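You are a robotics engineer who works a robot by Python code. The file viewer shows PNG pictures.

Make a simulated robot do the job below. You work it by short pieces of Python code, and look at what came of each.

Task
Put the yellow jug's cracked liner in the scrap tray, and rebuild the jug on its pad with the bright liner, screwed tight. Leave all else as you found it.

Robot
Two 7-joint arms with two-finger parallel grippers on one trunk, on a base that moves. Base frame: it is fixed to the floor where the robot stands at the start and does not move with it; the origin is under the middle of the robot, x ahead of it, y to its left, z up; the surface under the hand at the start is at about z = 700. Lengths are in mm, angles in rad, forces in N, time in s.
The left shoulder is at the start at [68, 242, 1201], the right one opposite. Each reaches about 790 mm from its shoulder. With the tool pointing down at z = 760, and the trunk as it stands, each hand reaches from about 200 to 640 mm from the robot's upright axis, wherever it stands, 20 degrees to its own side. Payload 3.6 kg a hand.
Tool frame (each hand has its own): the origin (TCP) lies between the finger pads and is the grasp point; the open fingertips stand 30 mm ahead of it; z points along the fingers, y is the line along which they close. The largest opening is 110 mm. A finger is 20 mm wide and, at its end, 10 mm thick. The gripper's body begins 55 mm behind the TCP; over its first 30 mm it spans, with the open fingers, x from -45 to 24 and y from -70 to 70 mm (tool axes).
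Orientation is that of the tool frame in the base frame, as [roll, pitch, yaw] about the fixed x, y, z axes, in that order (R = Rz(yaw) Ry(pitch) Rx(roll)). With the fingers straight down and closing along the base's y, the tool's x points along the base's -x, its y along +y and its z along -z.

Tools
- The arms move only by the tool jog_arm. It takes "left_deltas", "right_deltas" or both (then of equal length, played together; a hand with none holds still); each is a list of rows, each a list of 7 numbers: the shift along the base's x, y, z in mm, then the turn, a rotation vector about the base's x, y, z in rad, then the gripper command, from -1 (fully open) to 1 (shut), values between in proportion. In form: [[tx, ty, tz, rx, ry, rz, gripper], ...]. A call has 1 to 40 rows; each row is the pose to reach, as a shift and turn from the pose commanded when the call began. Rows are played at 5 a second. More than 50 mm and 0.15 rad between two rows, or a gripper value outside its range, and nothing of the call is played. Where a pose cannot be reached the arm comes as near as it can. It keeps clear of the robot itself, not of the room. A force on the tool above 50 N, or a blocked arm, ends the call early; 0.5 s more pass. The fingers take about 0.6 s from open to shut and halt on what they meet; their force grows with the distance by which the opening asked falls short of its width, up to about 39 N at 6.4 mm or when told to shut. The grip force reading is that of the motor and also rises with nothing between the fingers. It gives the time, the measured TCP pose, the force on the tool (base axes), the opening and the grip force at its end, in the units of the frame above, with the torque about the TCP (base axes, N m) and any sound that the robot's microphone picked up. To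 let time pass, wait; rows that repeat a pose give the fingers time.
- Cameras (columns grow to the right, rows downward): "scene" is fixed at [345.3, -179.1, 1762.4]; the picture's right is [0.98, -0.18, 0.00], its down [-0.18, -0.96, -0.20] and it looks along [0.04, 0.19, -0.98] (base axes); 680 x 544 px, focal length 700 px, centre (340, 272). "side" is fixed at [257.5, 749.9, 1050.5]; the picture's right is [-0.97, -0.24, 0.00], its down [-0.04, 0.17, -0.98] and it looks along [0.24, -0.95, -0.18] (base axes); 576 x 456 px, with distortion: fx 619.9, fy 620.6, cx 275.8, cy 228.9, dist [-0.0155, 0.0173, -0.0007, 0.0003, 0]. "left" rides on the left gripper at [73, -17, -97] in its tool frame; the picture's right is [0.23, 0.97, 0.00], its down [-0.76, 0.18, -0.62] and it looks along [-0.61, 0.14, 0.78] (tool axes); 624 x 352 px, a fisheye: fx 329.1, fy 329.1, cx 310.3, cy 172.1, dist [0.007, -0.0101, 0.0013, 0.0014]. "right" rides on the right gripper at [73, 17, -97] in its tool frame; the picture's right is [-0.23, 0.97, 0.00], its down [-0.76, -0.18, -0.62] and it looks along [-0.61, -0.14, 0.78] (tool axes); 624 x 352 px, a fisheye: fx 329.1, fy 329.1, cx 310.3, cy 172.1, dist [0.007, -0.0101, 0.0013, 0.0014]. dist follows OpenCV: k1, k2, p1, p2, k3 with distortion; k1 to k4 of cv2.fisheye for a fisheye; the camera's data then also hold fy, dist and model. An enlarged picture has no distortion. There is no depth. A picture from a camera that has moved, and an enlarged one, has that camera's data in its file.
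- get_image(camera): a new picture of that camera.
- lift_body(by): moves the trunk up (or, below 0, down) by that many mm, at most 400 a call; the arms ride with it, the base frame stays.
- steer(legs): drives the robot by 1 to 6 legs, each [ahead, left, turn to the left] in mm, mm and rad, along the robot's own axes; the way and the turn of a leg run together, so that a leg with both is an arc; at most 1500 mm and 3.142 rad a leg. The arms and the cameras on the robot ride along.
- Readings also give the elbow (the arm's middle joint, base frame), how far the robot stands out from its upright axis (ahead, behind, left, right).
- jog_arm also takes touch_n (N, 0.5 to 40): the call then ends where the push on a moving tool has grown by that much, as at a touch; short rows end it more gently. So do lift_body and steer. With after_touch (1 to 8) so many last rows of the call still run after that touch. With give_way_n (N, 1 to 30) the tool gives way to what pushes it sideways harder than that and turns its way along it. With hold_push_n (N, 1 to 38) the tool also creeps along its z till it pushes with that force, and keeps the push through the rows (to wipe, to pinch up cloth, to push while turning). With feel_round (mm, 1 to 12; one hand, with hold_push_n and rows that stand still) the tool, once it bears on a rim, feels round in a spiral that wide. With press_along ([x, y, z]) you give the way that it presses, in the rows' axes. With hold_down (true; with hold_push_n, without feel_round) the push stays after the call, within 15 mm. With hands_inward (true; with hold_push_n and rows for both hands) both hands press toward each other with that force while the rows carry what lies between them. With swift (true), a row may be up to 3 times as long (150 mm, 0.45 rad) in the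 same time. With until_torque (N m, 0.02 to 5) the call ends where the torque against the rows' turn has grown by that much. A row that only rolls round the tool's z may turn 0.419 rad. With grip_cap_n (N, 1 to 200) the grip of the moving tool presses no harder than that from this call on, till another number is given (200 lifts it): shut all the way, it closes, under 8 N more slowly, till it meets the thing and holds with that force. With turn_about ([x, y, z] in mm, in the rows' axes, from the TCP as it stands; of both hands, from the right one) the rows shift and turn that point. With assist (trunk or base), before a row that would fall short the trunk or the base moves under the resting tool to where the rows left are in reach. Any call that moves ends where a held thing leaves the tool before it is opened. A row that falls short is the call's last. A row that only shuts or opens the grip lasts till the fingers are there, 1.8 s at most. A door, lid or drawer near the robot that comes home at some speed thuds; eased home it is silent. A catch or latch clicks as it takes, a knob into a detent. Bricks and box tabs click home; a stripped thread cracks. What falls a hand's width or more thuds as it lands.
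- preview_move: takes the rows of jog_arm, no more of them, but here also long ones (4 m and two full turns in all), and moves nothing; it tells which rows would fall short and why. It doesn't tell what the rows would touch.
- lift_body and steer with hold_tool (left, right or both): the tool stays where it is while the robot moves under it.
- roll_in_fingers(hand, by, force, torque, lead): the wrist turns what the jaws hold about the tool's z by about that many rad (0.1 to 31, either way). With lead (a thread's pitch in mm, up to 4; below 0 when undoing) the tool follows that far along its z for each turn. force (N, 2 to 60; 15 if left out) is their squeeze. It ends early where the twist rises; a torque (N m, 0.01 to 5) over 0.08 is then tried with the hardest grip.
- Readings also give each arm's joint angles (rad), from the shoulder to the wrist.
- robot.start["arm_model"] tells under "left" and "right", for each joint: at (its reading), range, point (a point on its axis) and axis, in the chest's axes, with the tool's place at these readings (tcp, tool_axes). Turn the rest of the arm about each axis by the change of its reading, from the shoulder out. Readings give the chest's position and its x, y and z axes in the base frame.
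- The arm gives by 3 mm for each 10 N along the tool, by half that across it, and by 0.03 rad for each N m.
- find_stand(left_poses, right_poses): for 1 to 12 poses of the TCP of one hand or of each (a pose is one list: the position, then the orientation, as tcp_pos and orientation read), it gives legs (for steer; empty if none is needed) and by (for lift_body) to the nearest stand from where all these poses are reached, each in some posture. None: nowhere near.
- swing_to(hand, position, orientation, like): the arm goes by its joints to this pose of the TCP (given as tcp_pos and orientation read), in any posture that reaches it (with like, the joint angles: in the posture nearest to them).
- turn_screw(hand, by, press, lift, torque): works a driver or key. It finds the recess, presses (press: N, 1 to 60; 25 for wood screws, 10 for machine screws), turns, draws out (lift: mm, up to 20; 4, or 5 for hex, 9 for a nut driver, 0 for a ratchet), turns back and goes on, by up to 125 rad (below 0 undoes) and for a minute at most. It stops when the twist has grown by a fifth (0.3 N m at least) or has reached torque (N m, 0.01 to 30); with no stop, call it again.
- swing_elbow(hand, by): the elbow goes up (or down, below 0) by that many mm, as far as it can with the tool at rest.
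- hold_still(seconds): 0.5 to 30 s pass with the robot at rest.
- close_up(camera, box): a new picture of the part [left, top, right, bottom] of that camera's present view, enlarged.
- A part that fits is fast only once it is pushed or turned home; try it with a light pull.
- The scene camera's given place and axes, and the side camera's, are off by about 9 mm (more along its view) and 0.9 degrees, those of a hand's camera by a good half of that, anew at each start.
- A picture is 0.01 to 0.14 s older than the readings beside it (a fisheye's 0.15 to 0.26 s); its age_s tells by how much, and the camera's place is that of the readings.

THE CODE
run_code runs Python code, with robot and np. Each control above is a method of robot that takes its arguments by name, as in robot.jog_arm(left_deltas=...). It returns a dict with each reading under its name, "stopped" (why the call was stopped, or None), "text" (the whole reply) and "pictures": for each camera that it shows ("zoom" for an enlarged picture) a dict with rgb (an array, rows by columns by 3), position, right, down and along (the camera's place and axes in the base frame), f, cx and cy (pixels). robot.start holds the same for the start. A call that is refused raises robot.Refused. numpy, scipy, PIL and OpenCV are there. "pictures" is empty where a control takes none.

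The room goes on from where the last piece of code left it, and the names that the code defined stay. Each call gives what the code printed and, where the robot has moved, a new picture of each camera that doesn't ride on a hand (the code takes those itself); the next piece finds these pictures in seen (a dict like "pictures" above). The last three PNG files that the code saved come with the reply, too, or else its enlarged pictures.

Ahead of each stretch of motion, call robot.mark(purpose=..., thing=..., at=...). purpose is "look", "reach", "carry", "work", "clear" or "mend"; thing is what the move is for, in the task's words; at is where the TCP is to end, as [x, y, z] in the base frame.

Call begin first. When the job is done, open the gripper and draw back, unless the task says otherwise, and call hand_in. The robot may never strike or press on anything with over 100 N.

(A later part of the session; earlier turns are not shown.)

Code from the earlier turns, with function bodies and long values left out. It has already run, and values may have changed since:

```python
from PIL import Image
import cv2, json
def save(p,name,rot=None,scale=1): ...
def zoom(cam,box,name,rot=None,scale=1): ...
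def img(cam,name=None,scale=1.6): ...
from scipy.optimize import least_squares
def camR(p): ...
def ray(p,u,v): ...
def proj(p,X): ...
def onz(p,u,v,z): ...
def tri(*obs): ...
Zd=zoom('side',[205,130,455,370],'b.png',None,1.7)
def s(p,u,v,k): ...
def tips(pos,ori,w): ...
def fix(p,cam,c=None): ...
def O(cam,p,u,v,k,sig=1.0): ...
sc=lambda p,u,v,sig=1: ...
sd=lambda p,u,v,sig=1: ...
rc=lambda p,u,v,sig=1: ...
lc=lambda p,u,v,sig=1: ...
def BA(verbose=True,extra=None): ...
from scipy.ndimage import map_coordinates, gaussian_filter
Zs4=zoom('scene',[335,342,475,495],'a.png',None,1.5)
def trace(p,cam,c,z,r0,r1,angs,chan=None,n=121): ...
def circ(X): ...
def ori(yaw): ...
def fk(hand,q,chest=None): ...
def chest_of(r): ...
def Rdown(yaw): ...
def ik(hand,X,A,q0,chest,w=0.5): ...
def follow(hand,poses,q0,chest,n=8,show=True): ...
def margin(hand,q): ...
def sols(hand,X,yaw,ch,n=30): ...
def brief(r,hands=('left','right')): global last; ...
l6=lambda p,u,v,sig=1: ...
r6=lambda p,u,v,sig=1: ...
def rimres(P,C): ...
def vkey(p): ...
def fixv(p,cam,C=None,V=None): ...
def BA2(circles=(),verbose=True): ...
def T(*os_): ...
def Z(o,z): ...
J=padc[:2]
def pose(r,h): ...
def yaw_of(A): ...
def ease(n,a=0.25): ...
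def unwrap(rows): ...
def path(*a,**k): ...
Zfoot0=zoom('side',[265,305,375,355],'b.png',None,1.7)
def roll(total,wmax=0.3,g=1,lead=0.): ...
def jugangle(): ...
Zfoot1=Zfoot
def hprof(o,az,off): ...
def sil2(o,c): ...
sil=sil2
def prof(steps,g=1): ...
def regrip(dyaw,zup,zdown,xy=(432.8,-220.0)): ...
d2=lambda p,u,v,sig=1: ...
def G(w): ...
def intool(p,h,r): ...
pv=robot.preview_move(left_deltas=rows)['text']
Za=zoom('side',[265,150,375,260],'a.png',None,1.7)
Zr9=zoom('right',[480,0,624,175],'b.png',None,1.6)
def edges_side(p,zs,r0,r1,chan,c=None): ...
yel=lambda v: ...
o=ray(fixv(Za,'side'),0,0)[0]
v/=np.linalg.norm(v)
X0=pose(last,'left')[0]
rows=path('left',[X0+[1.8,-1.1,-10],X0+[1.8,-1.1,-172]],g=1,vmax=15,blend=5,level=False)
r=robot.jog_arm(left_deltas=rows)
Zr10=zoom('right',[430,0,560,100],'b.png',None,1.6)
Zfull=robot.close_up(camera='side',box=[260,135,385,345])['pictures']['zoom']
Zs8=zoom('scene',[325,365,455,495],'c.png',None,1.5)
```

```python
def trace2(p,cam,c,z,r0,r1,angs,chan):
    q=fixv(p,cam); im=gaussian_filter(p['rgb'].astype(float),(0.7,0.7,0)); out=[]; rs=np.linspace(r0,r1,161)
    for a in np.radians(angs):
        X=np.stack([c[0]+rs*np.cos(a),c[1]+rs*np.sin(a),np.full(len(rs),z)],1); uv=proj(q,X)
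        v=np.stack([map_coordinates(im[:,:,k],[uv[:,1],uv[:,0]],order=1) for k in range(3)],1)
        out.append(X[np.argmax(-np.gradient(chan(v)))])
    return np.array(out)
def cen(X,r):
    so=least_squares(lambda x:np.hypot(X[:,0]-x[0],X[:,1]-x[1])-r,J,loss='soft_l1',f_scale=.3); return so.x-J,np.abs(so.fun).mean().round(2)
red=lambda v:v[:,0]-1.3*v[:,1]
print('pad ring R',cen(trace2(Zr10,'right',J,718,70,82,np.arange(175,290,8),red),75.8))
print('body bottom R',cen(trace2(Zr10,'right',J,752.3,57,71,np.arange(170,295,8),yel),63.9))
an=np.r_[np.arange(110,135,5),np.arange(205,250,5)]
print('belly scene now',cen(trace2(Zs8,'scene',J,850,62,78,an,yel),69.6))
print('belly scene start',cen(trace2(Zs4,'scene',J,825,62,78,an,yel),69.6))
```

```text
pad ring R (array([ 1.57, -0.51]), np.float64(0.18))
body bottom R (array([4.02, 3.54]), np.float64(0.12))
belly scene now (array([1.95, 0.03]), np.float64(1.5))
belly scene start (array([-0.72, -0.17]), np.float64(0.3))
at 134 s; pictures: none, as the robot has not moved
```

```python
def belly(p,pts,dz):
    zs=np.array([727.5,745,780,810,840,865,900,936])+dz; rs=np.array([63.9,65.6,68.4,69.5,69.8,68.3,63.9,53.6])
    zz=np.linspace(zs[0],zs[-1],120); rr=np.interp(zz,zs,rs)
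    R_=[ray(fixv(o[1],o[0]),o[2],o[3]) for o in pts]
    def f(c):
        return [np.min(np.linalg.norm(o[:2]+np.outer((zz-o[2])/d[2],d[:2])-c,axis=1)-rr) for o,d in R_]
    so=least_squares(f,J); return so.x-J,np.round(so.fun,1)
def edgepts(p,cam,z,angs,chan):
    X=trace2(p,cam,J,z,60,80,angs,chan); return [(cam,p,*uv,1) for uv in proj(fixv(p,cam),X)]
print(belly(Zs8,edgepts(Zs8,'scene',850,[92,97,102,107,112,152,156,160,195,200,210,220,230,240,245],yel),24.8))
print(belly(Zs4,edgepts(Zs4,'scene',825,[102,107,112,152,156,160,195,200,210,220,230,240,245],yel),0))
print(belly(Zr10,[r6(Zr10,*q) for q in[(700,126),(800,120),(900,119),(980,122),(330,720),(420,808),(520,882),(620,945)]],24.8))
```

```text
(array([2.55, 0.89]), array([ 0.2,  0.4,  0.4,  0.6,  0.7,  1. ,  1.1, -5.3,  0.8,  0.6,  0.5,  0.3,  0.3,  0.3,  0.1]))
(array([-0.01,  0.07]), array([ 0.1, -0.1,  0. ,  0. ,  0. , -0.1,  0.1,  0. , -0. , -0.1, -0.1,  0.1,  0.1]))
(array([3.41, 2.1 ]), array([ 0.2,  0.1,  0.1, -0.1, -0.7,  0.3, -0. ,  0.6]))
at 134 s; pictures: none, as the robot has not moved
```

```python
rows=[[-1.5,-1.3,-z,0,0,0,1] for z in (2,5,8,10,11.5,13,14.3,15.6,17)]
r=robot.jog_arm(left_deltas=rows,touch_n=4); brief(r,['left'])
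Zfoot=zoom('side',[265,305,375,355],'a.png',None,1.7)
Zfull=robot.close_up(camera='side',box=[260,135,385,345])['pictures']['zoom']
print('now',edges_side(Zfull,[755,790,840,890,930],55,76,yel))
Zs8=robot.close_up(camera='scene',box=[325,365,455,495])['pictures']['zoom']
print(belly(Zs8,edgepts(Zs8,'scene',838,[92,97,102,107,112,152,156,195,200,210,220,230,240,245],yel),12))
L=img('left','b.png')
```

```text
t 135.4 stopped: stopped in row 7 (left hand): the force on the tool changed by as much as was asked; the commanded pose now lies on the row's line, as far along as the tool got
  left [432.1, -222.3, 1000.7] [3.139, -0.003, 2.728] F [-0.4, 0.1, -2.8] T [-0.02, 0.05, 0.01] w 101.7 g 39.3 q [ 1.6   0.07 -1.81  1.64  1.98 -1.59  1.64]
   left joints allow a turn about the tool's z of [4.887, -2.094]
   stopped in row 7 (left hand) the force on the tool changed by as much as was asked; the commanded pose now lies on the row's line, as far along as the tool got
now [(755, np.float64(0.07), np.float64(65.04)), (790, np.float64(0.52), np.float64(68.26)), (840, np.float64(0.0), np.float64(69.31)), (890, np.float64(0.26), np.float64(66.68)), (930, np.float64(-0.39), np.float64(60.12))]
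(array([0.66, 0.69]), array([-1.2, -1.1, -1. , -0.8, -0.7,  0.1,  0.1,  0.9,  1. ,  1.1,  1.1,  1.2,  1.4, -9.4]))
at 135 s; pictures: scene, side, a.png, b.png
```

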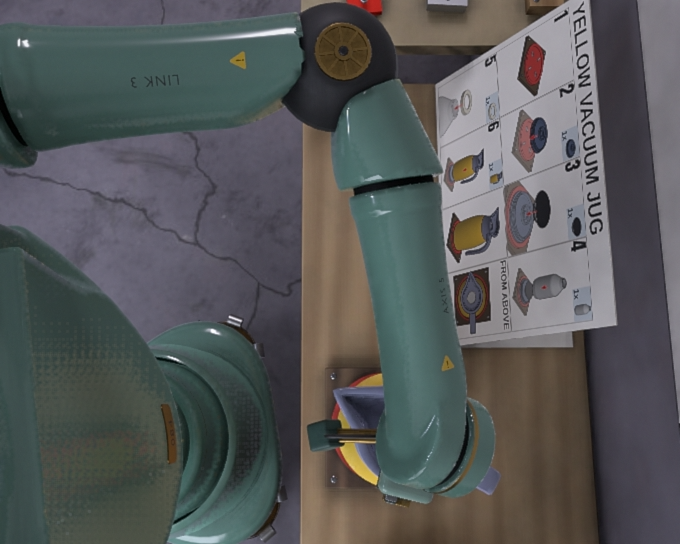

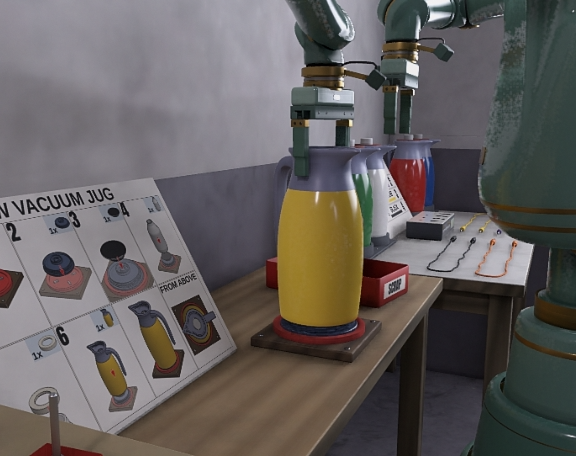

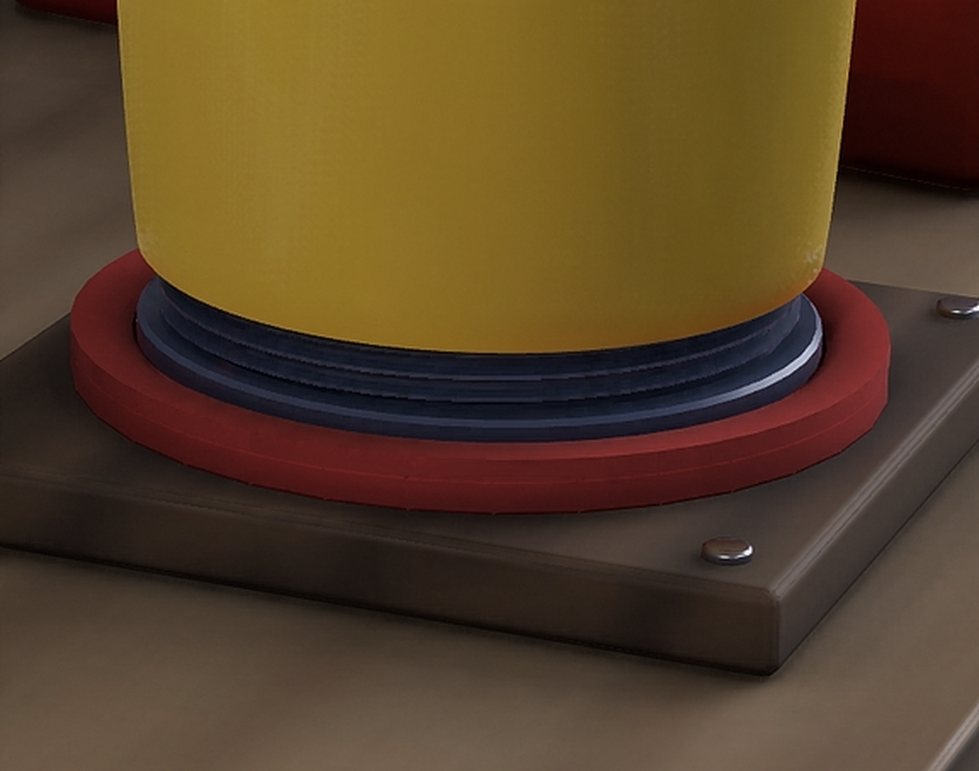

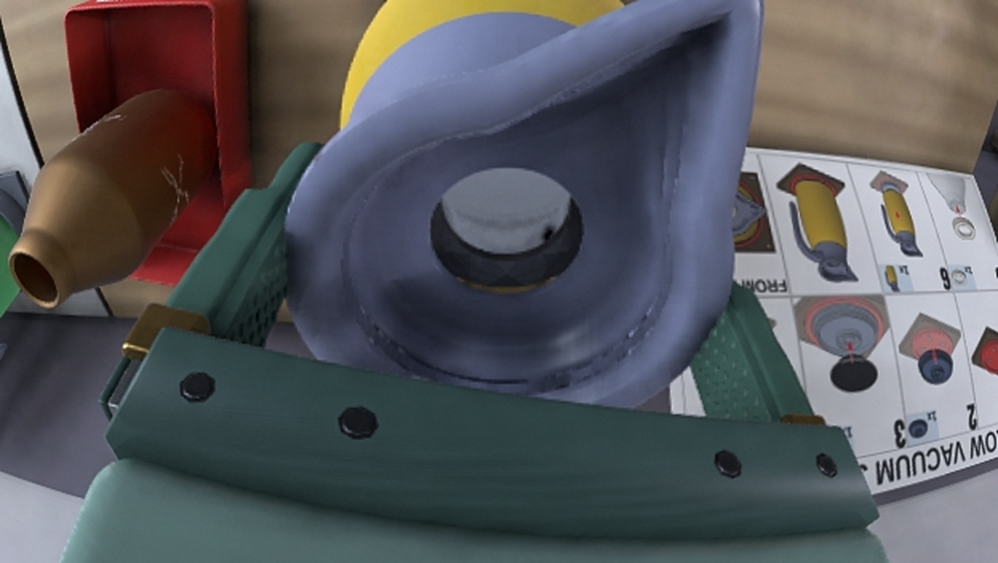

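```python
robot.mark(purpose='work',thing="screw the yellow jug's body tight",at=[432.5,-220.5,992])
steps=-np.array([.04,.08,.12,.16,.2,.24]+[.28]*12+[.24,.16,.07])
print(steps.sum()); rows=prof(steps)
pv=robot.preview_move(left_deltas=rows)['text']; print(pv)
if pv.startswith('every'):
    r=robot.jog_arm(left_deltas=rows,hold_push_n=6,until_torque=0.7); brief(r,['left'])
Zfoot=zoom('side',[265,305,375,355],'a.png',None,1.7)
L=img('left','b.png')
```

```text
-4.670000000000001
every row is in reach
t 140.0 stopped: None
  left [431.8, -222.0, 999.6] [-3.137, 0.003, -1.946] F [1.2, -2.0, 2.6] T [-0.06, -0.27, 0.14] w 101.7 g 38.3 q [ 1.19  0.09 -1.37  1.64  1.88 -2.17 -2.86]
   left joints allow a turn about the tool's z of [0.175, -6.283]
at 140 s; pictures: scene, side, a.png, b.png
```

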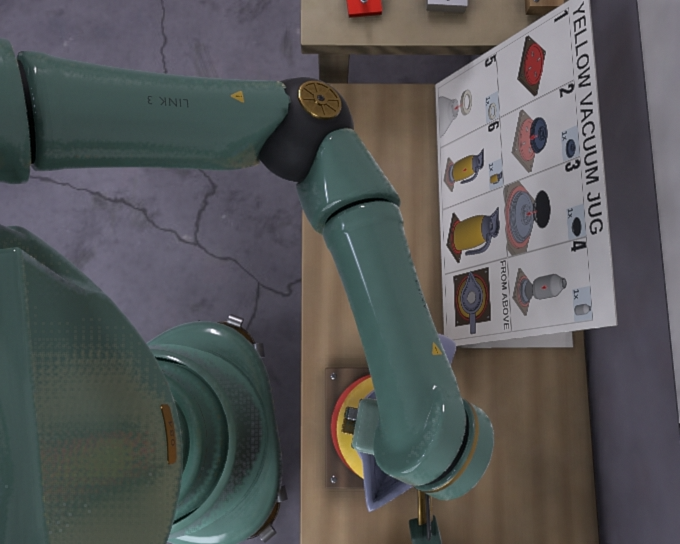

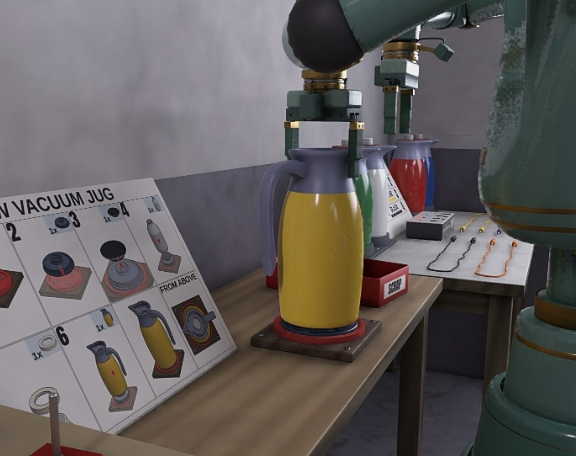

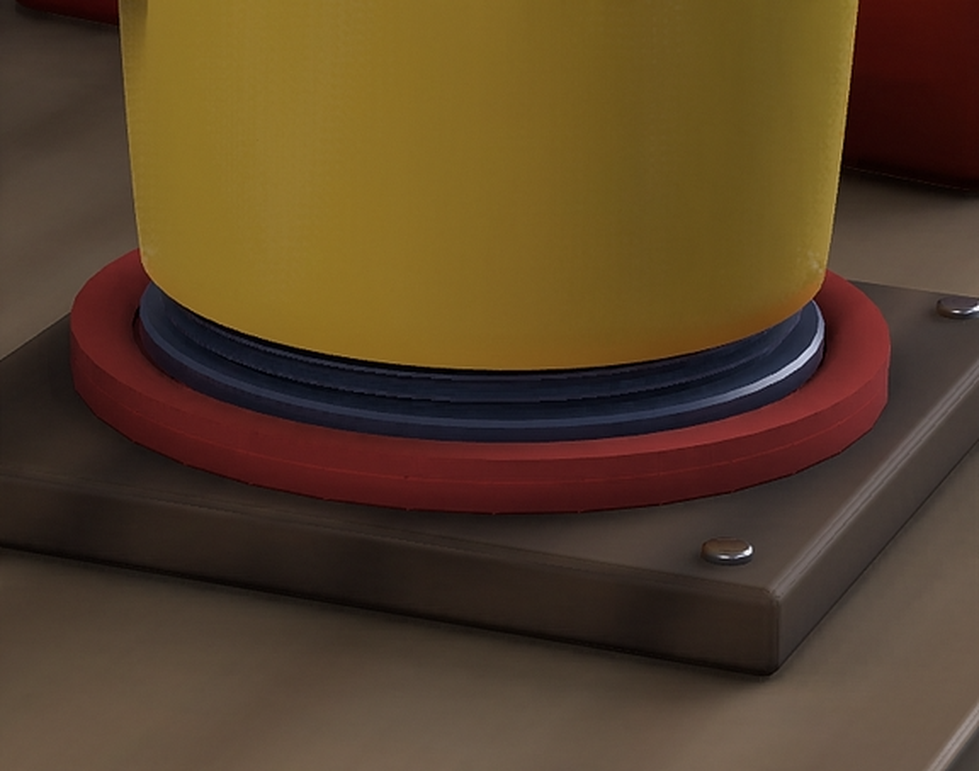

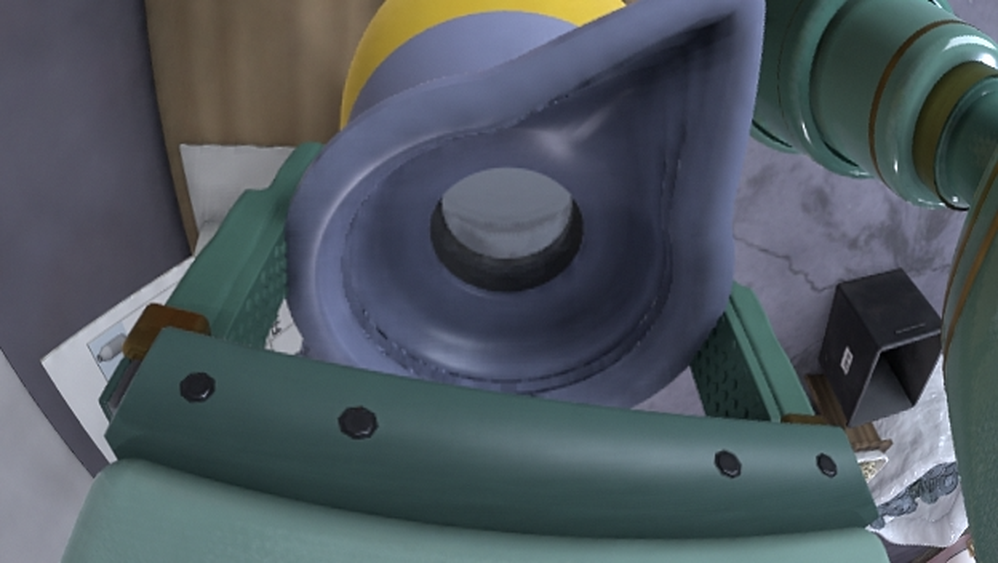

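```python
ok=regrip(2*np.pi,1048,999.5,xy=(432.8,-220.4))
if ok:
    rows=roll(-2*np.pi,0.3); pv=robot.preview_move(left_deltas=rows)['text']; print(pv)
    if pv.startswith('every'):
        r=robot.jog_arm(left_deltas=rows,hold_push_n=6,until_torque=0.7); brief(r,['left'])
Zfoot=zoom('side',[265,305,375,355],'a.png',None,1.7)
L=img('left','b.png')
```

```text
t 142.0 stopped: None
  left [429.9, -223.6, 1045.3] [3.138, 0.001, -1.944] F [0.2, 0.5, 0.4] T [0.02, 0.03, 0.04] w 110.1 g 0.0 q [ 1.32  0.09 -1.37  1.67  2.04 -2.2  -2.78]
   left joints allow a turn about the tool's z of [0.524, -6.283]
t 146.5 stopped: None
  left [434.4, -219.5, 1047.7] [3.133, -0.005, -1.944] F [-0.3, -0.1, 0.2] T [0.0, 0.04, 0.01] w 110.1 g 0.1 q [ 2.17 -0.15 -2.3   1.67  2.47 -0.96  2.81]
   left joints allow a turn about the tool's z of [6.283, -0.524]
t 148.9 stopped: None
  left [432.6, -220.3, 999.6] [3.141, -0.001, -1.942] F [0.4, -0.9, 0.0] T [0.0, 0.04, -0.01] w 110.1 g 0.1 q [ 2.08 -0.2  -2.37  1.64  2.36 -0.86  2.83]
   left joints allow a turn about the tool's z of [6.283, -0.524]
t 149.9 stopped: None
  left [432.9, -220.5, 999.5] [-3.135, -0.001, -1.941] F [2.5, -0.8, 1.8] T [-0.03, -0.01, -0.03] w 101.8 g 39.2 q [ 2.08 -0.21 -2.38  1.65  2.35 -0.85  2.84]
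   left joints allow a turn about the tool's z of [6.283, -0.524]
every row is in reach
t 155.3 stopped: None
  left [433.9, -220.5, 996.1] [-3.135, 0.001, -1.939] F [2.3, 1.5, 5.2] T [-0.02, -0.19, 0.12] w 101.7 g 38.7 q [ 1.34  0.11 -1.54  1.64  1.89 -1.93 -2.93]
   left joints allow a turn about the tool's z of [0.175, -6.283]
at 155 s; pictures: scene, side, a.png, b.png
```

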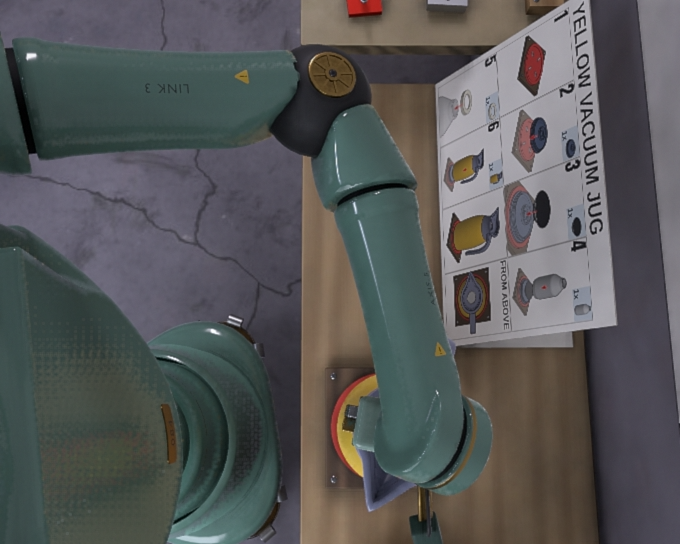

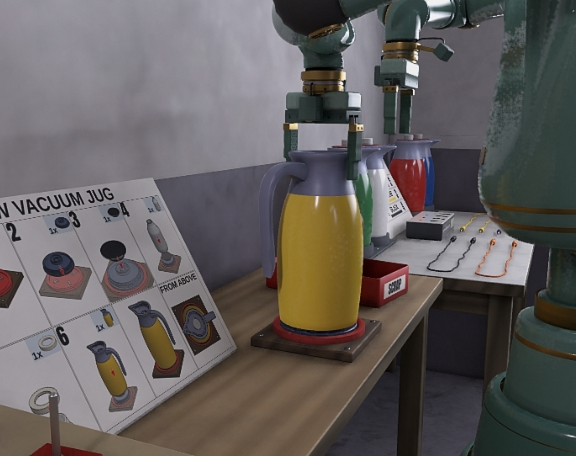

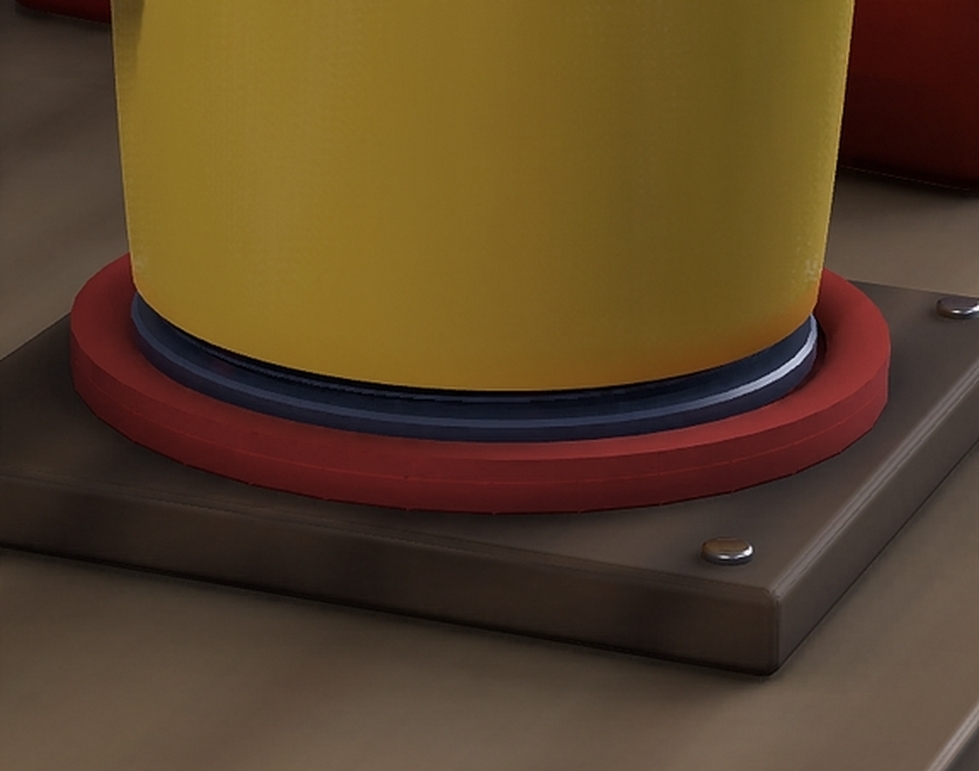

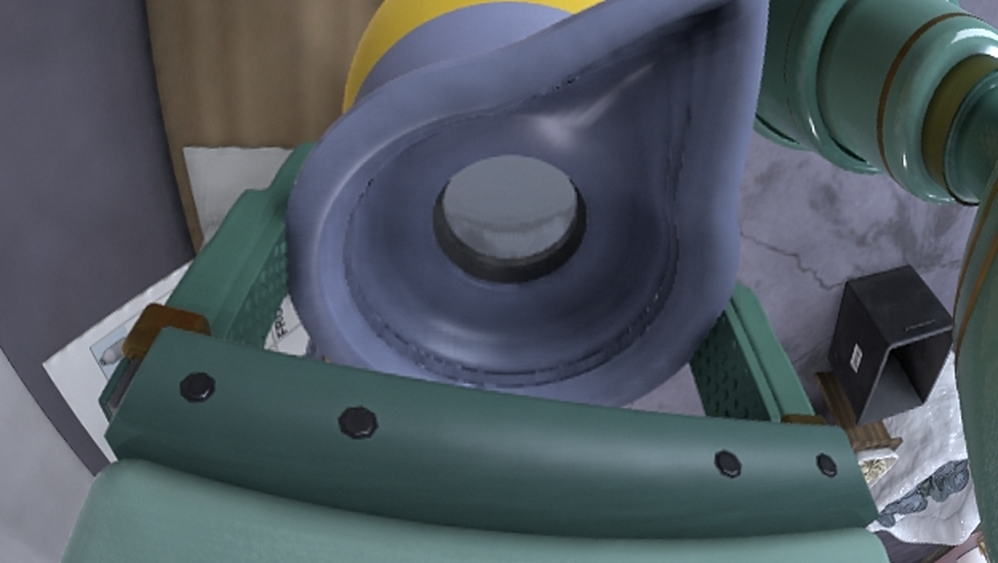

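```python
ok=regrip(2*np.pi,1045,995.5,xy=(433.0,-220.4))
if ok:
    rows=roll(-2*np.pi,0.3); pv=robot.preview_move(left_deltas=rows)['text']; print(pv)
    if pv.startswith('every'):
        r=robot.jog_arm(left_deltas=rows,hold_push_n=6,until_torque=0.9); brief(r,['left'])
Zfoot=zoom('side',[265,305,375,355],'a.png',None,1.7)
L=img('left','b.png')
```

```text
t 157.7 stopped: None
  left [432.4, -220.9, 1045.0] [-3.135, 0.001, -1.941] F [-0.4, 0.2, 0.1] T [0.03, -0.01, 0.03] w 110.1 g 0.1 q [ 1.45  0.12 -1.52  1.68  2.03 -1.98 -2.87]
   left joints allow a turn about the tool's z of [0.175, -6.283]
t 161.9 stopped: None
  left [434.7, -218.9, 1043.5] [-3.139, 0.0, -1.941] F [0.2, -0.4, 0.2] T [-0.01, 0.03, 0.02] w 110.1 g 0.0 q [ 2.17 -0.15 -2.31  1.68  2.44 -0.95  2.82]
   left joints allow a turn about the tool's z of [6.283, -0.524]
t 164.4 stopped: None
  left [431.7, -220.8, 994.3] [-3.139, 0.001, -1.946] F [0.1, 0.8, 0.5] T [0.0, 0.02, -0.01] w 110.1 g 0.0 q [ 2.07 -0.21 -2.38  1.64  2.35 -0.85  2.84]
   left joints allow a turn about the tool's z of [6.283, -0.349]
t 165.4 stopped: None
  left [431.6, -221.1, 994.8] [-3.139, 0.001, -1.946] F [2.1, -0.9, 2.2] T [0.01, 0.0, -0.04] w 101.5 g 39.0 q [ 2.07 -0.21 -2.38  1.64  2.35 -0.85  2.84]
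   left joints allow a turn about the tool's z of [6.283, -0.349]
every row is in reach
t 170.8 stopped: None
  left [430.5, -222.4, 990.4] [-3.141, 0.003, -1.944] F [1.9, -0.8, 5.8] T [0.08, 0.0, 0.11] w 101.4 g 38.8 q [ 1.34  0.1  -1.56  1.63  1.88 -1.91 -2.94]
   left joints allow a turn about the tool's z of [0.175, -6.283]
at 171 s; pictures: scene, side, a.png, b.png
```

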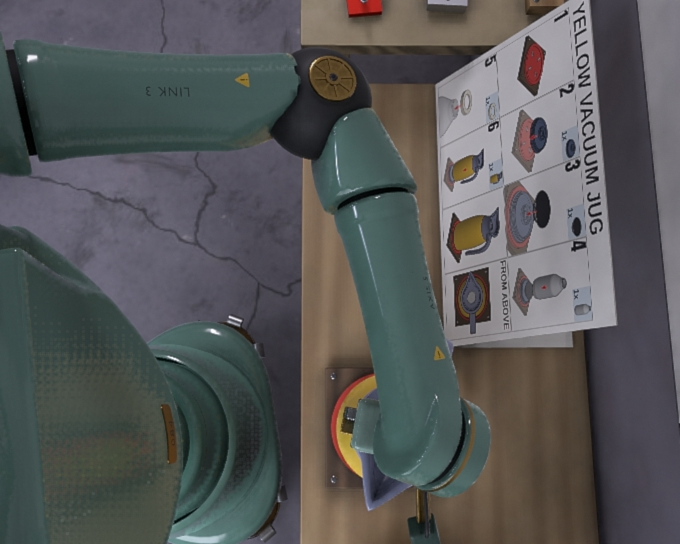

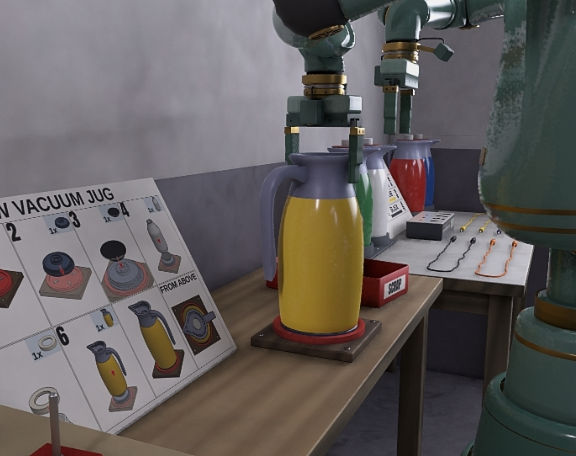

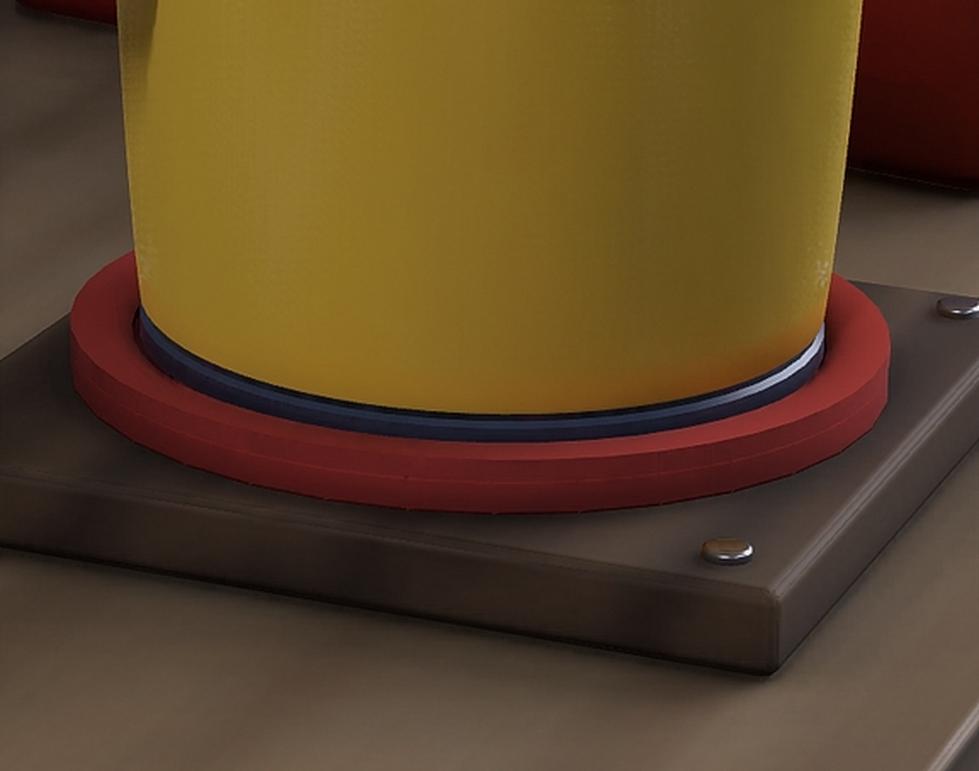

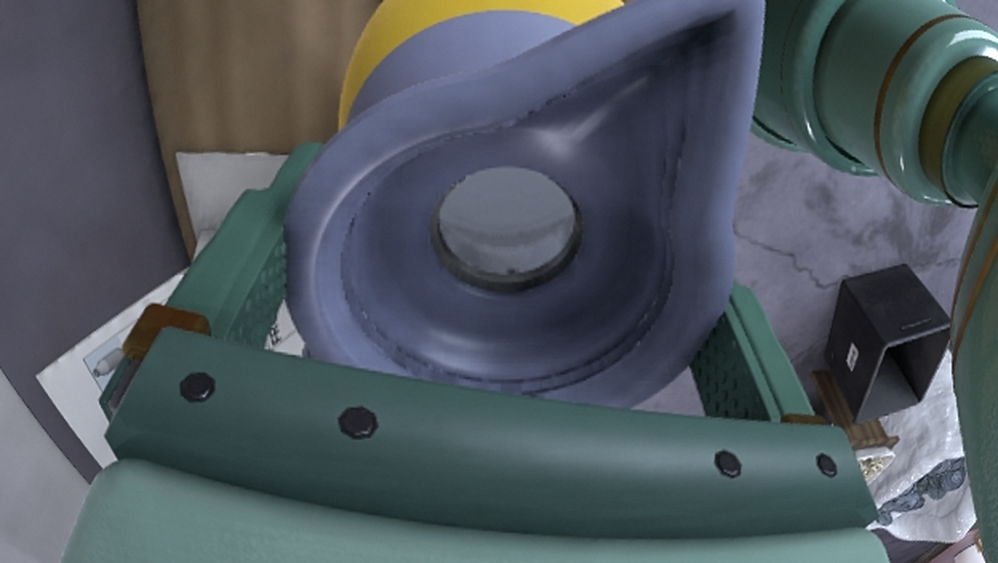

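```python
ok=regrip(2*np.pi,1041,992,xy=(432.6,-220.6))
if ok:
    stT0=last
    steps=-np.array([.05,.12,.2,.24,.24,.22,.18,.15]+[.12]*4+[.09]*24)
    print(steps.sum())
    r=robot.jog_arm(left_deltas=prof(steps),hold_push_n=6,until_torque=1.1); brief(r,['left'])
Zfoot=zoom('side',[265,305,375,355],'a.png',None,1.7)
L=img('left','b.png')
```

```text
t 172.9 stopped: None
  left [430.6, -220.1, 1037.9] [3.141, 0.003, -1.944] F [0.0, -0.5, 0.1] T [0.0, -0.02, 0.01] w 109.9 g 0.1 q [ 1.45  0.11 -1.53  1.68  2.03 -1.96 -2.88]
   left joints allow a turn about the tool's z of [0.175, -6.283]
t 177.2 stopped: None
  left [433.8, -222.7, 1041.6] [3.14, 0.001, -1.946] F [0.4, 0.6, -0.5] T [-0.01, 0.0, 0.01] w 109.9 g 0.1 q [ 2.16 -0.16 -2.31  1.67  2.45 -0.95  2.82]
   left joints allow a turn about the tool's z of [6.283, -0.524]
t 179.8 stopped: None
  left [431.7, -221.1, 994.1] [3.14, 0.001, -1.948] F [-0.1, 1.1, -0.4] T [0.0, 0.01, -0.01] w 109.9 g 0.0 q [ 2.06 -0.21 -2.38  1.64  2.35 -0.85  2.84]
   left joints allow a turn about the tool's z of [6.283, -0.349]
t 180.6 stopped: None
  left [430.8, -220.4, 991.5] [3.141, 0.001, -1.948] F [0.9, -0.1, -0.8] T [-0.03, -0.17, -0.03] w 101.8 g 39.0 q [ 2.06 -0.21 -2.38  1.64  2.34 -0.85  2.84]
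   left joints allow a turn about the tool's z of [6.283, -0.349]
-4.039999999999999
t 188.3 stopped: stopped in row 24 (left hand): the torque grew by the amount asked; the commanded pose is now the measured one
  left [432.7, -221.7, 992.2] [3.14, 0.007, 1.529] F [0.8, -1.4, 1.5] T [0.06, -0.17, -0.02] w 101.8 g 39.1 q [ 1.68  0.05 -1.94  1.64  1.99 -1.42  0.38]
   left joints allow a turn about the tool's z of [3.491, -3.316]
   stopped in row 24 (left hand) the torque grew by the amount asked; the commanded pose is now the measured one
at 188 s; pictures: scene, side, a.png, b.png
```

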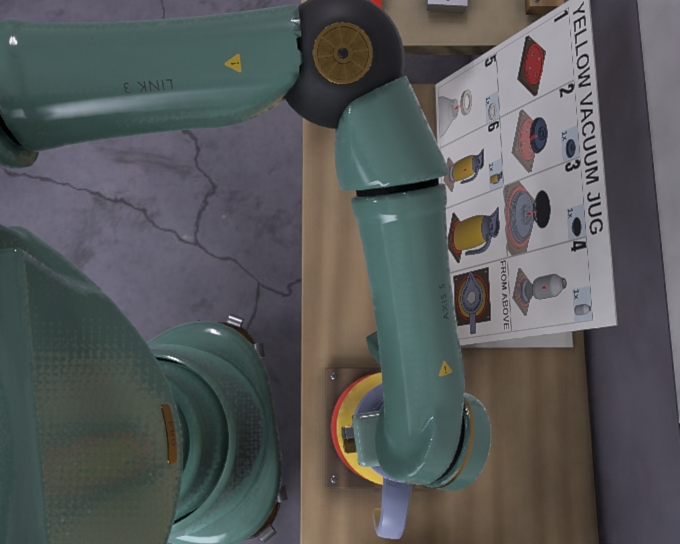

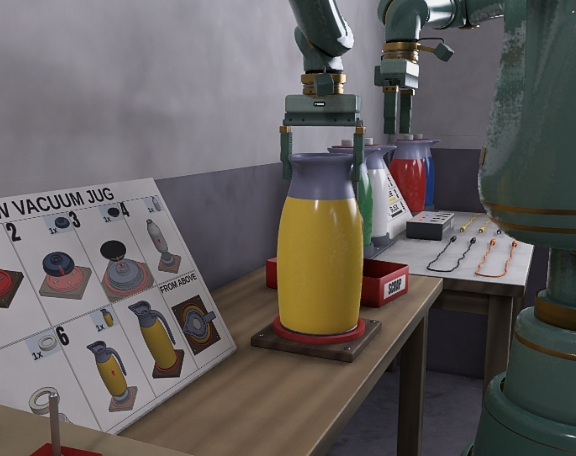

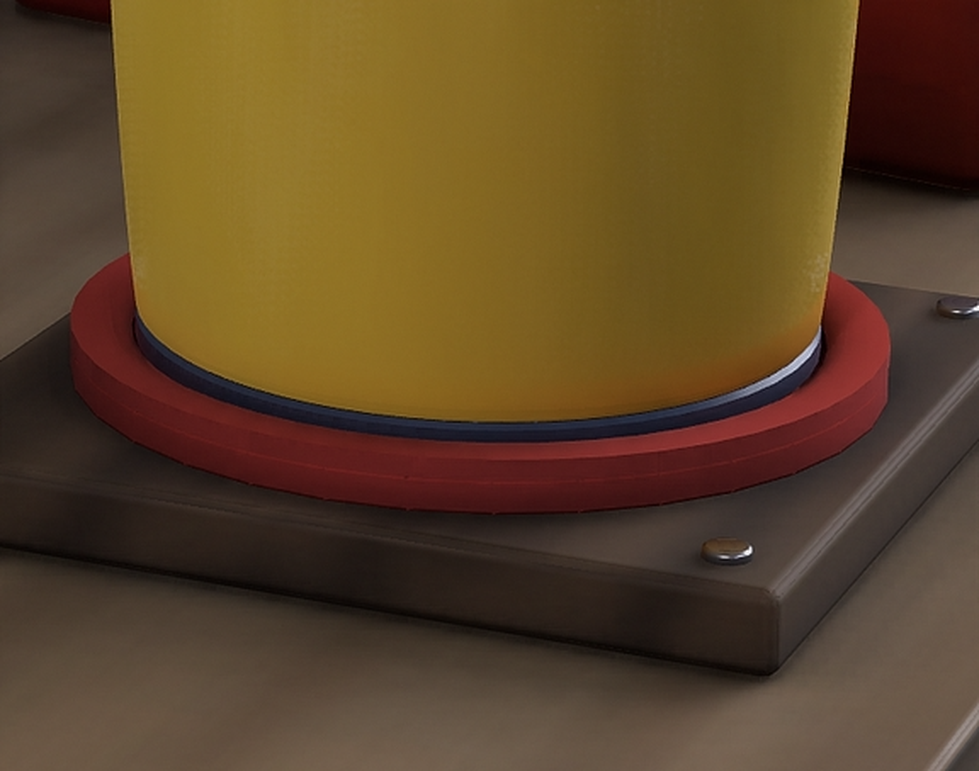

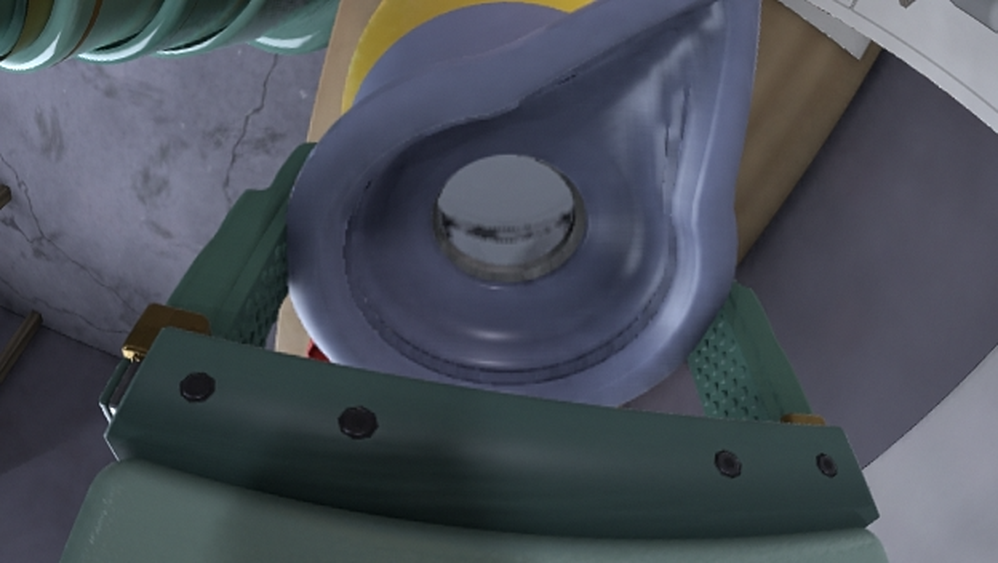

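```python
r=robot.jog_arm(left_deltas=[[0,0,0,0,0,-a,1] for a in (0.025,0.055,0.085,0.11,0.13)],hold_push_n=6); brief(r,['left'])
L=img('left','b.png')
Zfoot=zoom('side',[265,305,375,355],'a.png',None,1.7)
```

```text
t 189.5 stopped: None
  left [432.0, -221.4, 990.9] [3.14, 0.004, 1.457] F [0.6, -1.6, 6.9] T [0.1, -0.07, 1.49] w 101.8 g 39.3 q [ 1.68  0.04 -1.93  1.63  1.99 -1.43  0.3 ]
   left joints allow a turn about the tool's z of [3.491, -3.316]
at 190 s; pictures: scene, side, b.png, a.png
```

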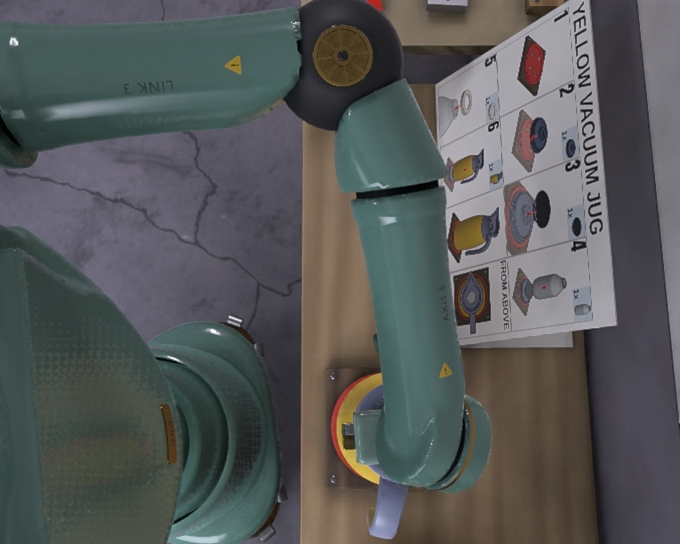

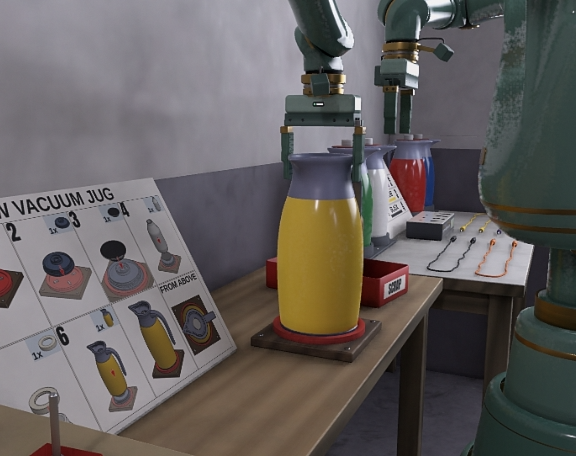

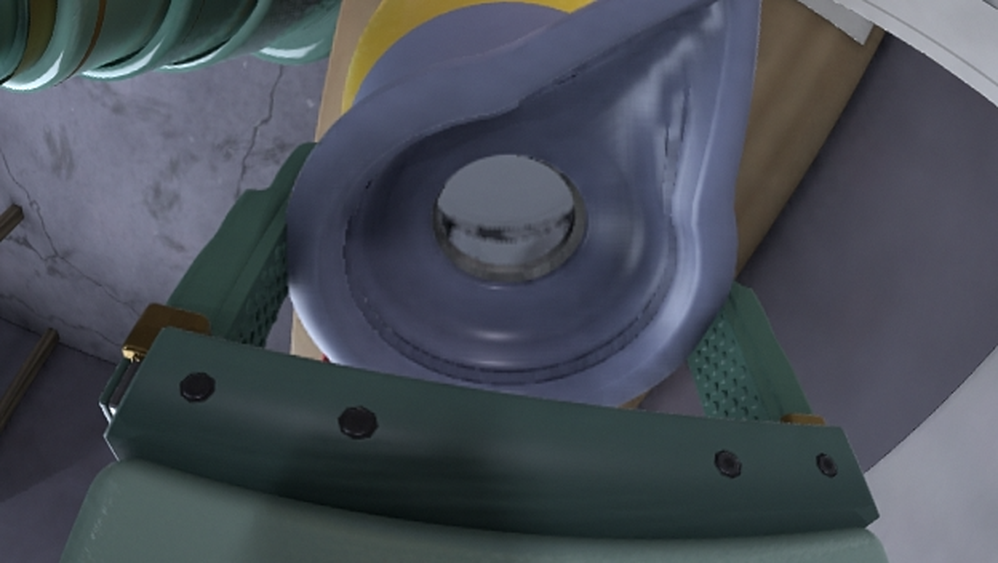

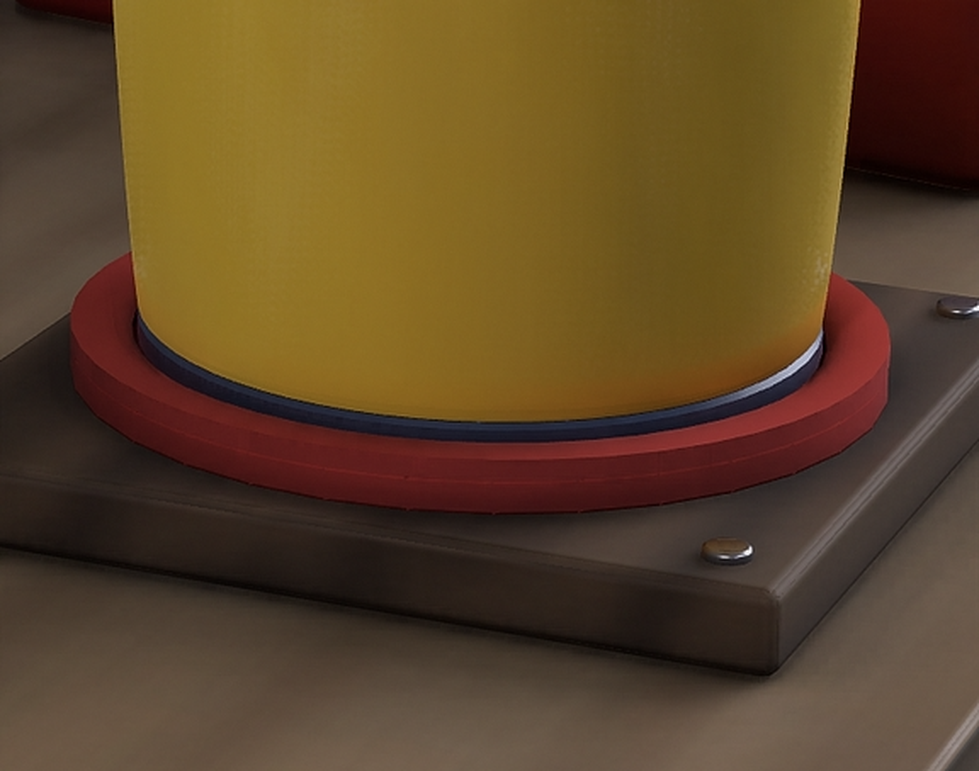

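```python
def seam(p,show=None):
    im=p['rgb'].astype(float); out=[]; profs=[]
    for u in range(230,380,6):
        col=im[:,u-1:u+2].mean(1); y_=col[:,1]-col[:,2]; lo,hi=225,262
        seg=col[lo:hi]; 
        # yellow's lower edge: red channel falls; flange's lit chamfer: blue peak
        R_=seg[:,0]; top=np.median(R_[:6]); i=np.argmax(R_<top*0.55); ye=i-1+(R_[i-1]-top*0.55)/(R_[i-1]-R_[i])
        t=np.arange(-3,12.01,0.25); profs.append(np.interp(ye+t,np.arange(len(seg)),seg[:,2]))
        out.append(ye+lo)
    return np.mean(out),np.mean(profs,0)
Znow=Zfoot
import itertools
for nm,p in [('start',Zfoot0),('1.51 loosening',Zfoot1),('now',Znow)]:
    m,pr=seam(p); print(nm,round(m,2),pr[8:52:2].round(0))
tiles=[cv2.resize(np.ascontiguousarray(p['rgb'][236:266,240:360]),None,fx=8,fy=8,interpolation=cv2.INTER_CUBIC) for p in (Zfoot0,Zfoot1,Znow)]
Image.fromarray(np.clip(np.vstack(tiles).astype(float)*2,0,255).astype(np.uint8)).save('a.png')
```

```text
start 246.21 [35. 35. 27. 21. 29. 45. 56. 59. 59. 60. 61. 59. 53. 46. 41. 40. 40. 40. 39. 38. 37. 36.]
1.51 loosening 245.6 [37. 36. 25. 16. 23. 43. 57. 60. 60. 61. 62. 61. 56. 48. 42. 39. 40. 40. 39. 39. 38. 37.]
now 246.28 [35. 36. 27. 21. 29. 44. 55. 59. 59. 59. 60. 59. 53. 47. 42. 40. 40. 40. 40. 39. 38. 37.]
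at 190 s; pictures: a.png
```

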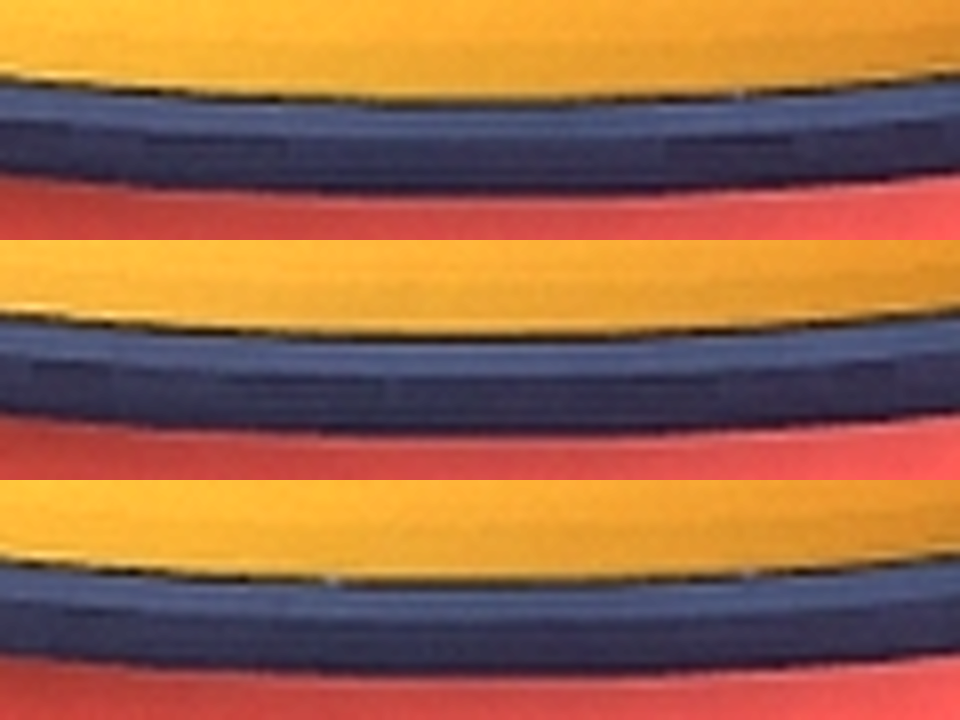

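```python
r=robot.jog_arm(left_deltas=[[0,0,0,0,0,-a,1] for a in (0.025,0.05,0.07)],hold_push_n=6); brief(r,['left'])
Zfoot=zoom('side',[265,305,375,355],'a.png',None,1.7)
m,pr=seam(Zfoot); print(round(m,2),pr[8:52:2].round(0))
L=img('left','b.png')
```

```text
t 190.4 stopped: None
  left [432.0, -221.5, 990.9] [3.141, 0.001, 1.396] F [-0.5, -2.1, 6.5] T [0.04, 0.01, 2.02] w 101.8 g 39.1 q [ 1.67  0.05 -1.92  1.63  1.99 -1.44  0.25]
   left joints allow a turn about the tool's z of [3.316, -3.491]
246.38 [36. 36. 30. 26. 33. 46. 56. 59. 59. 60. 60. 58. 52. 45. 41. 40. 41. 40. 40. 39. 38. 37.]
at 190 s; pictures: scene, side, a.png, b.png
```

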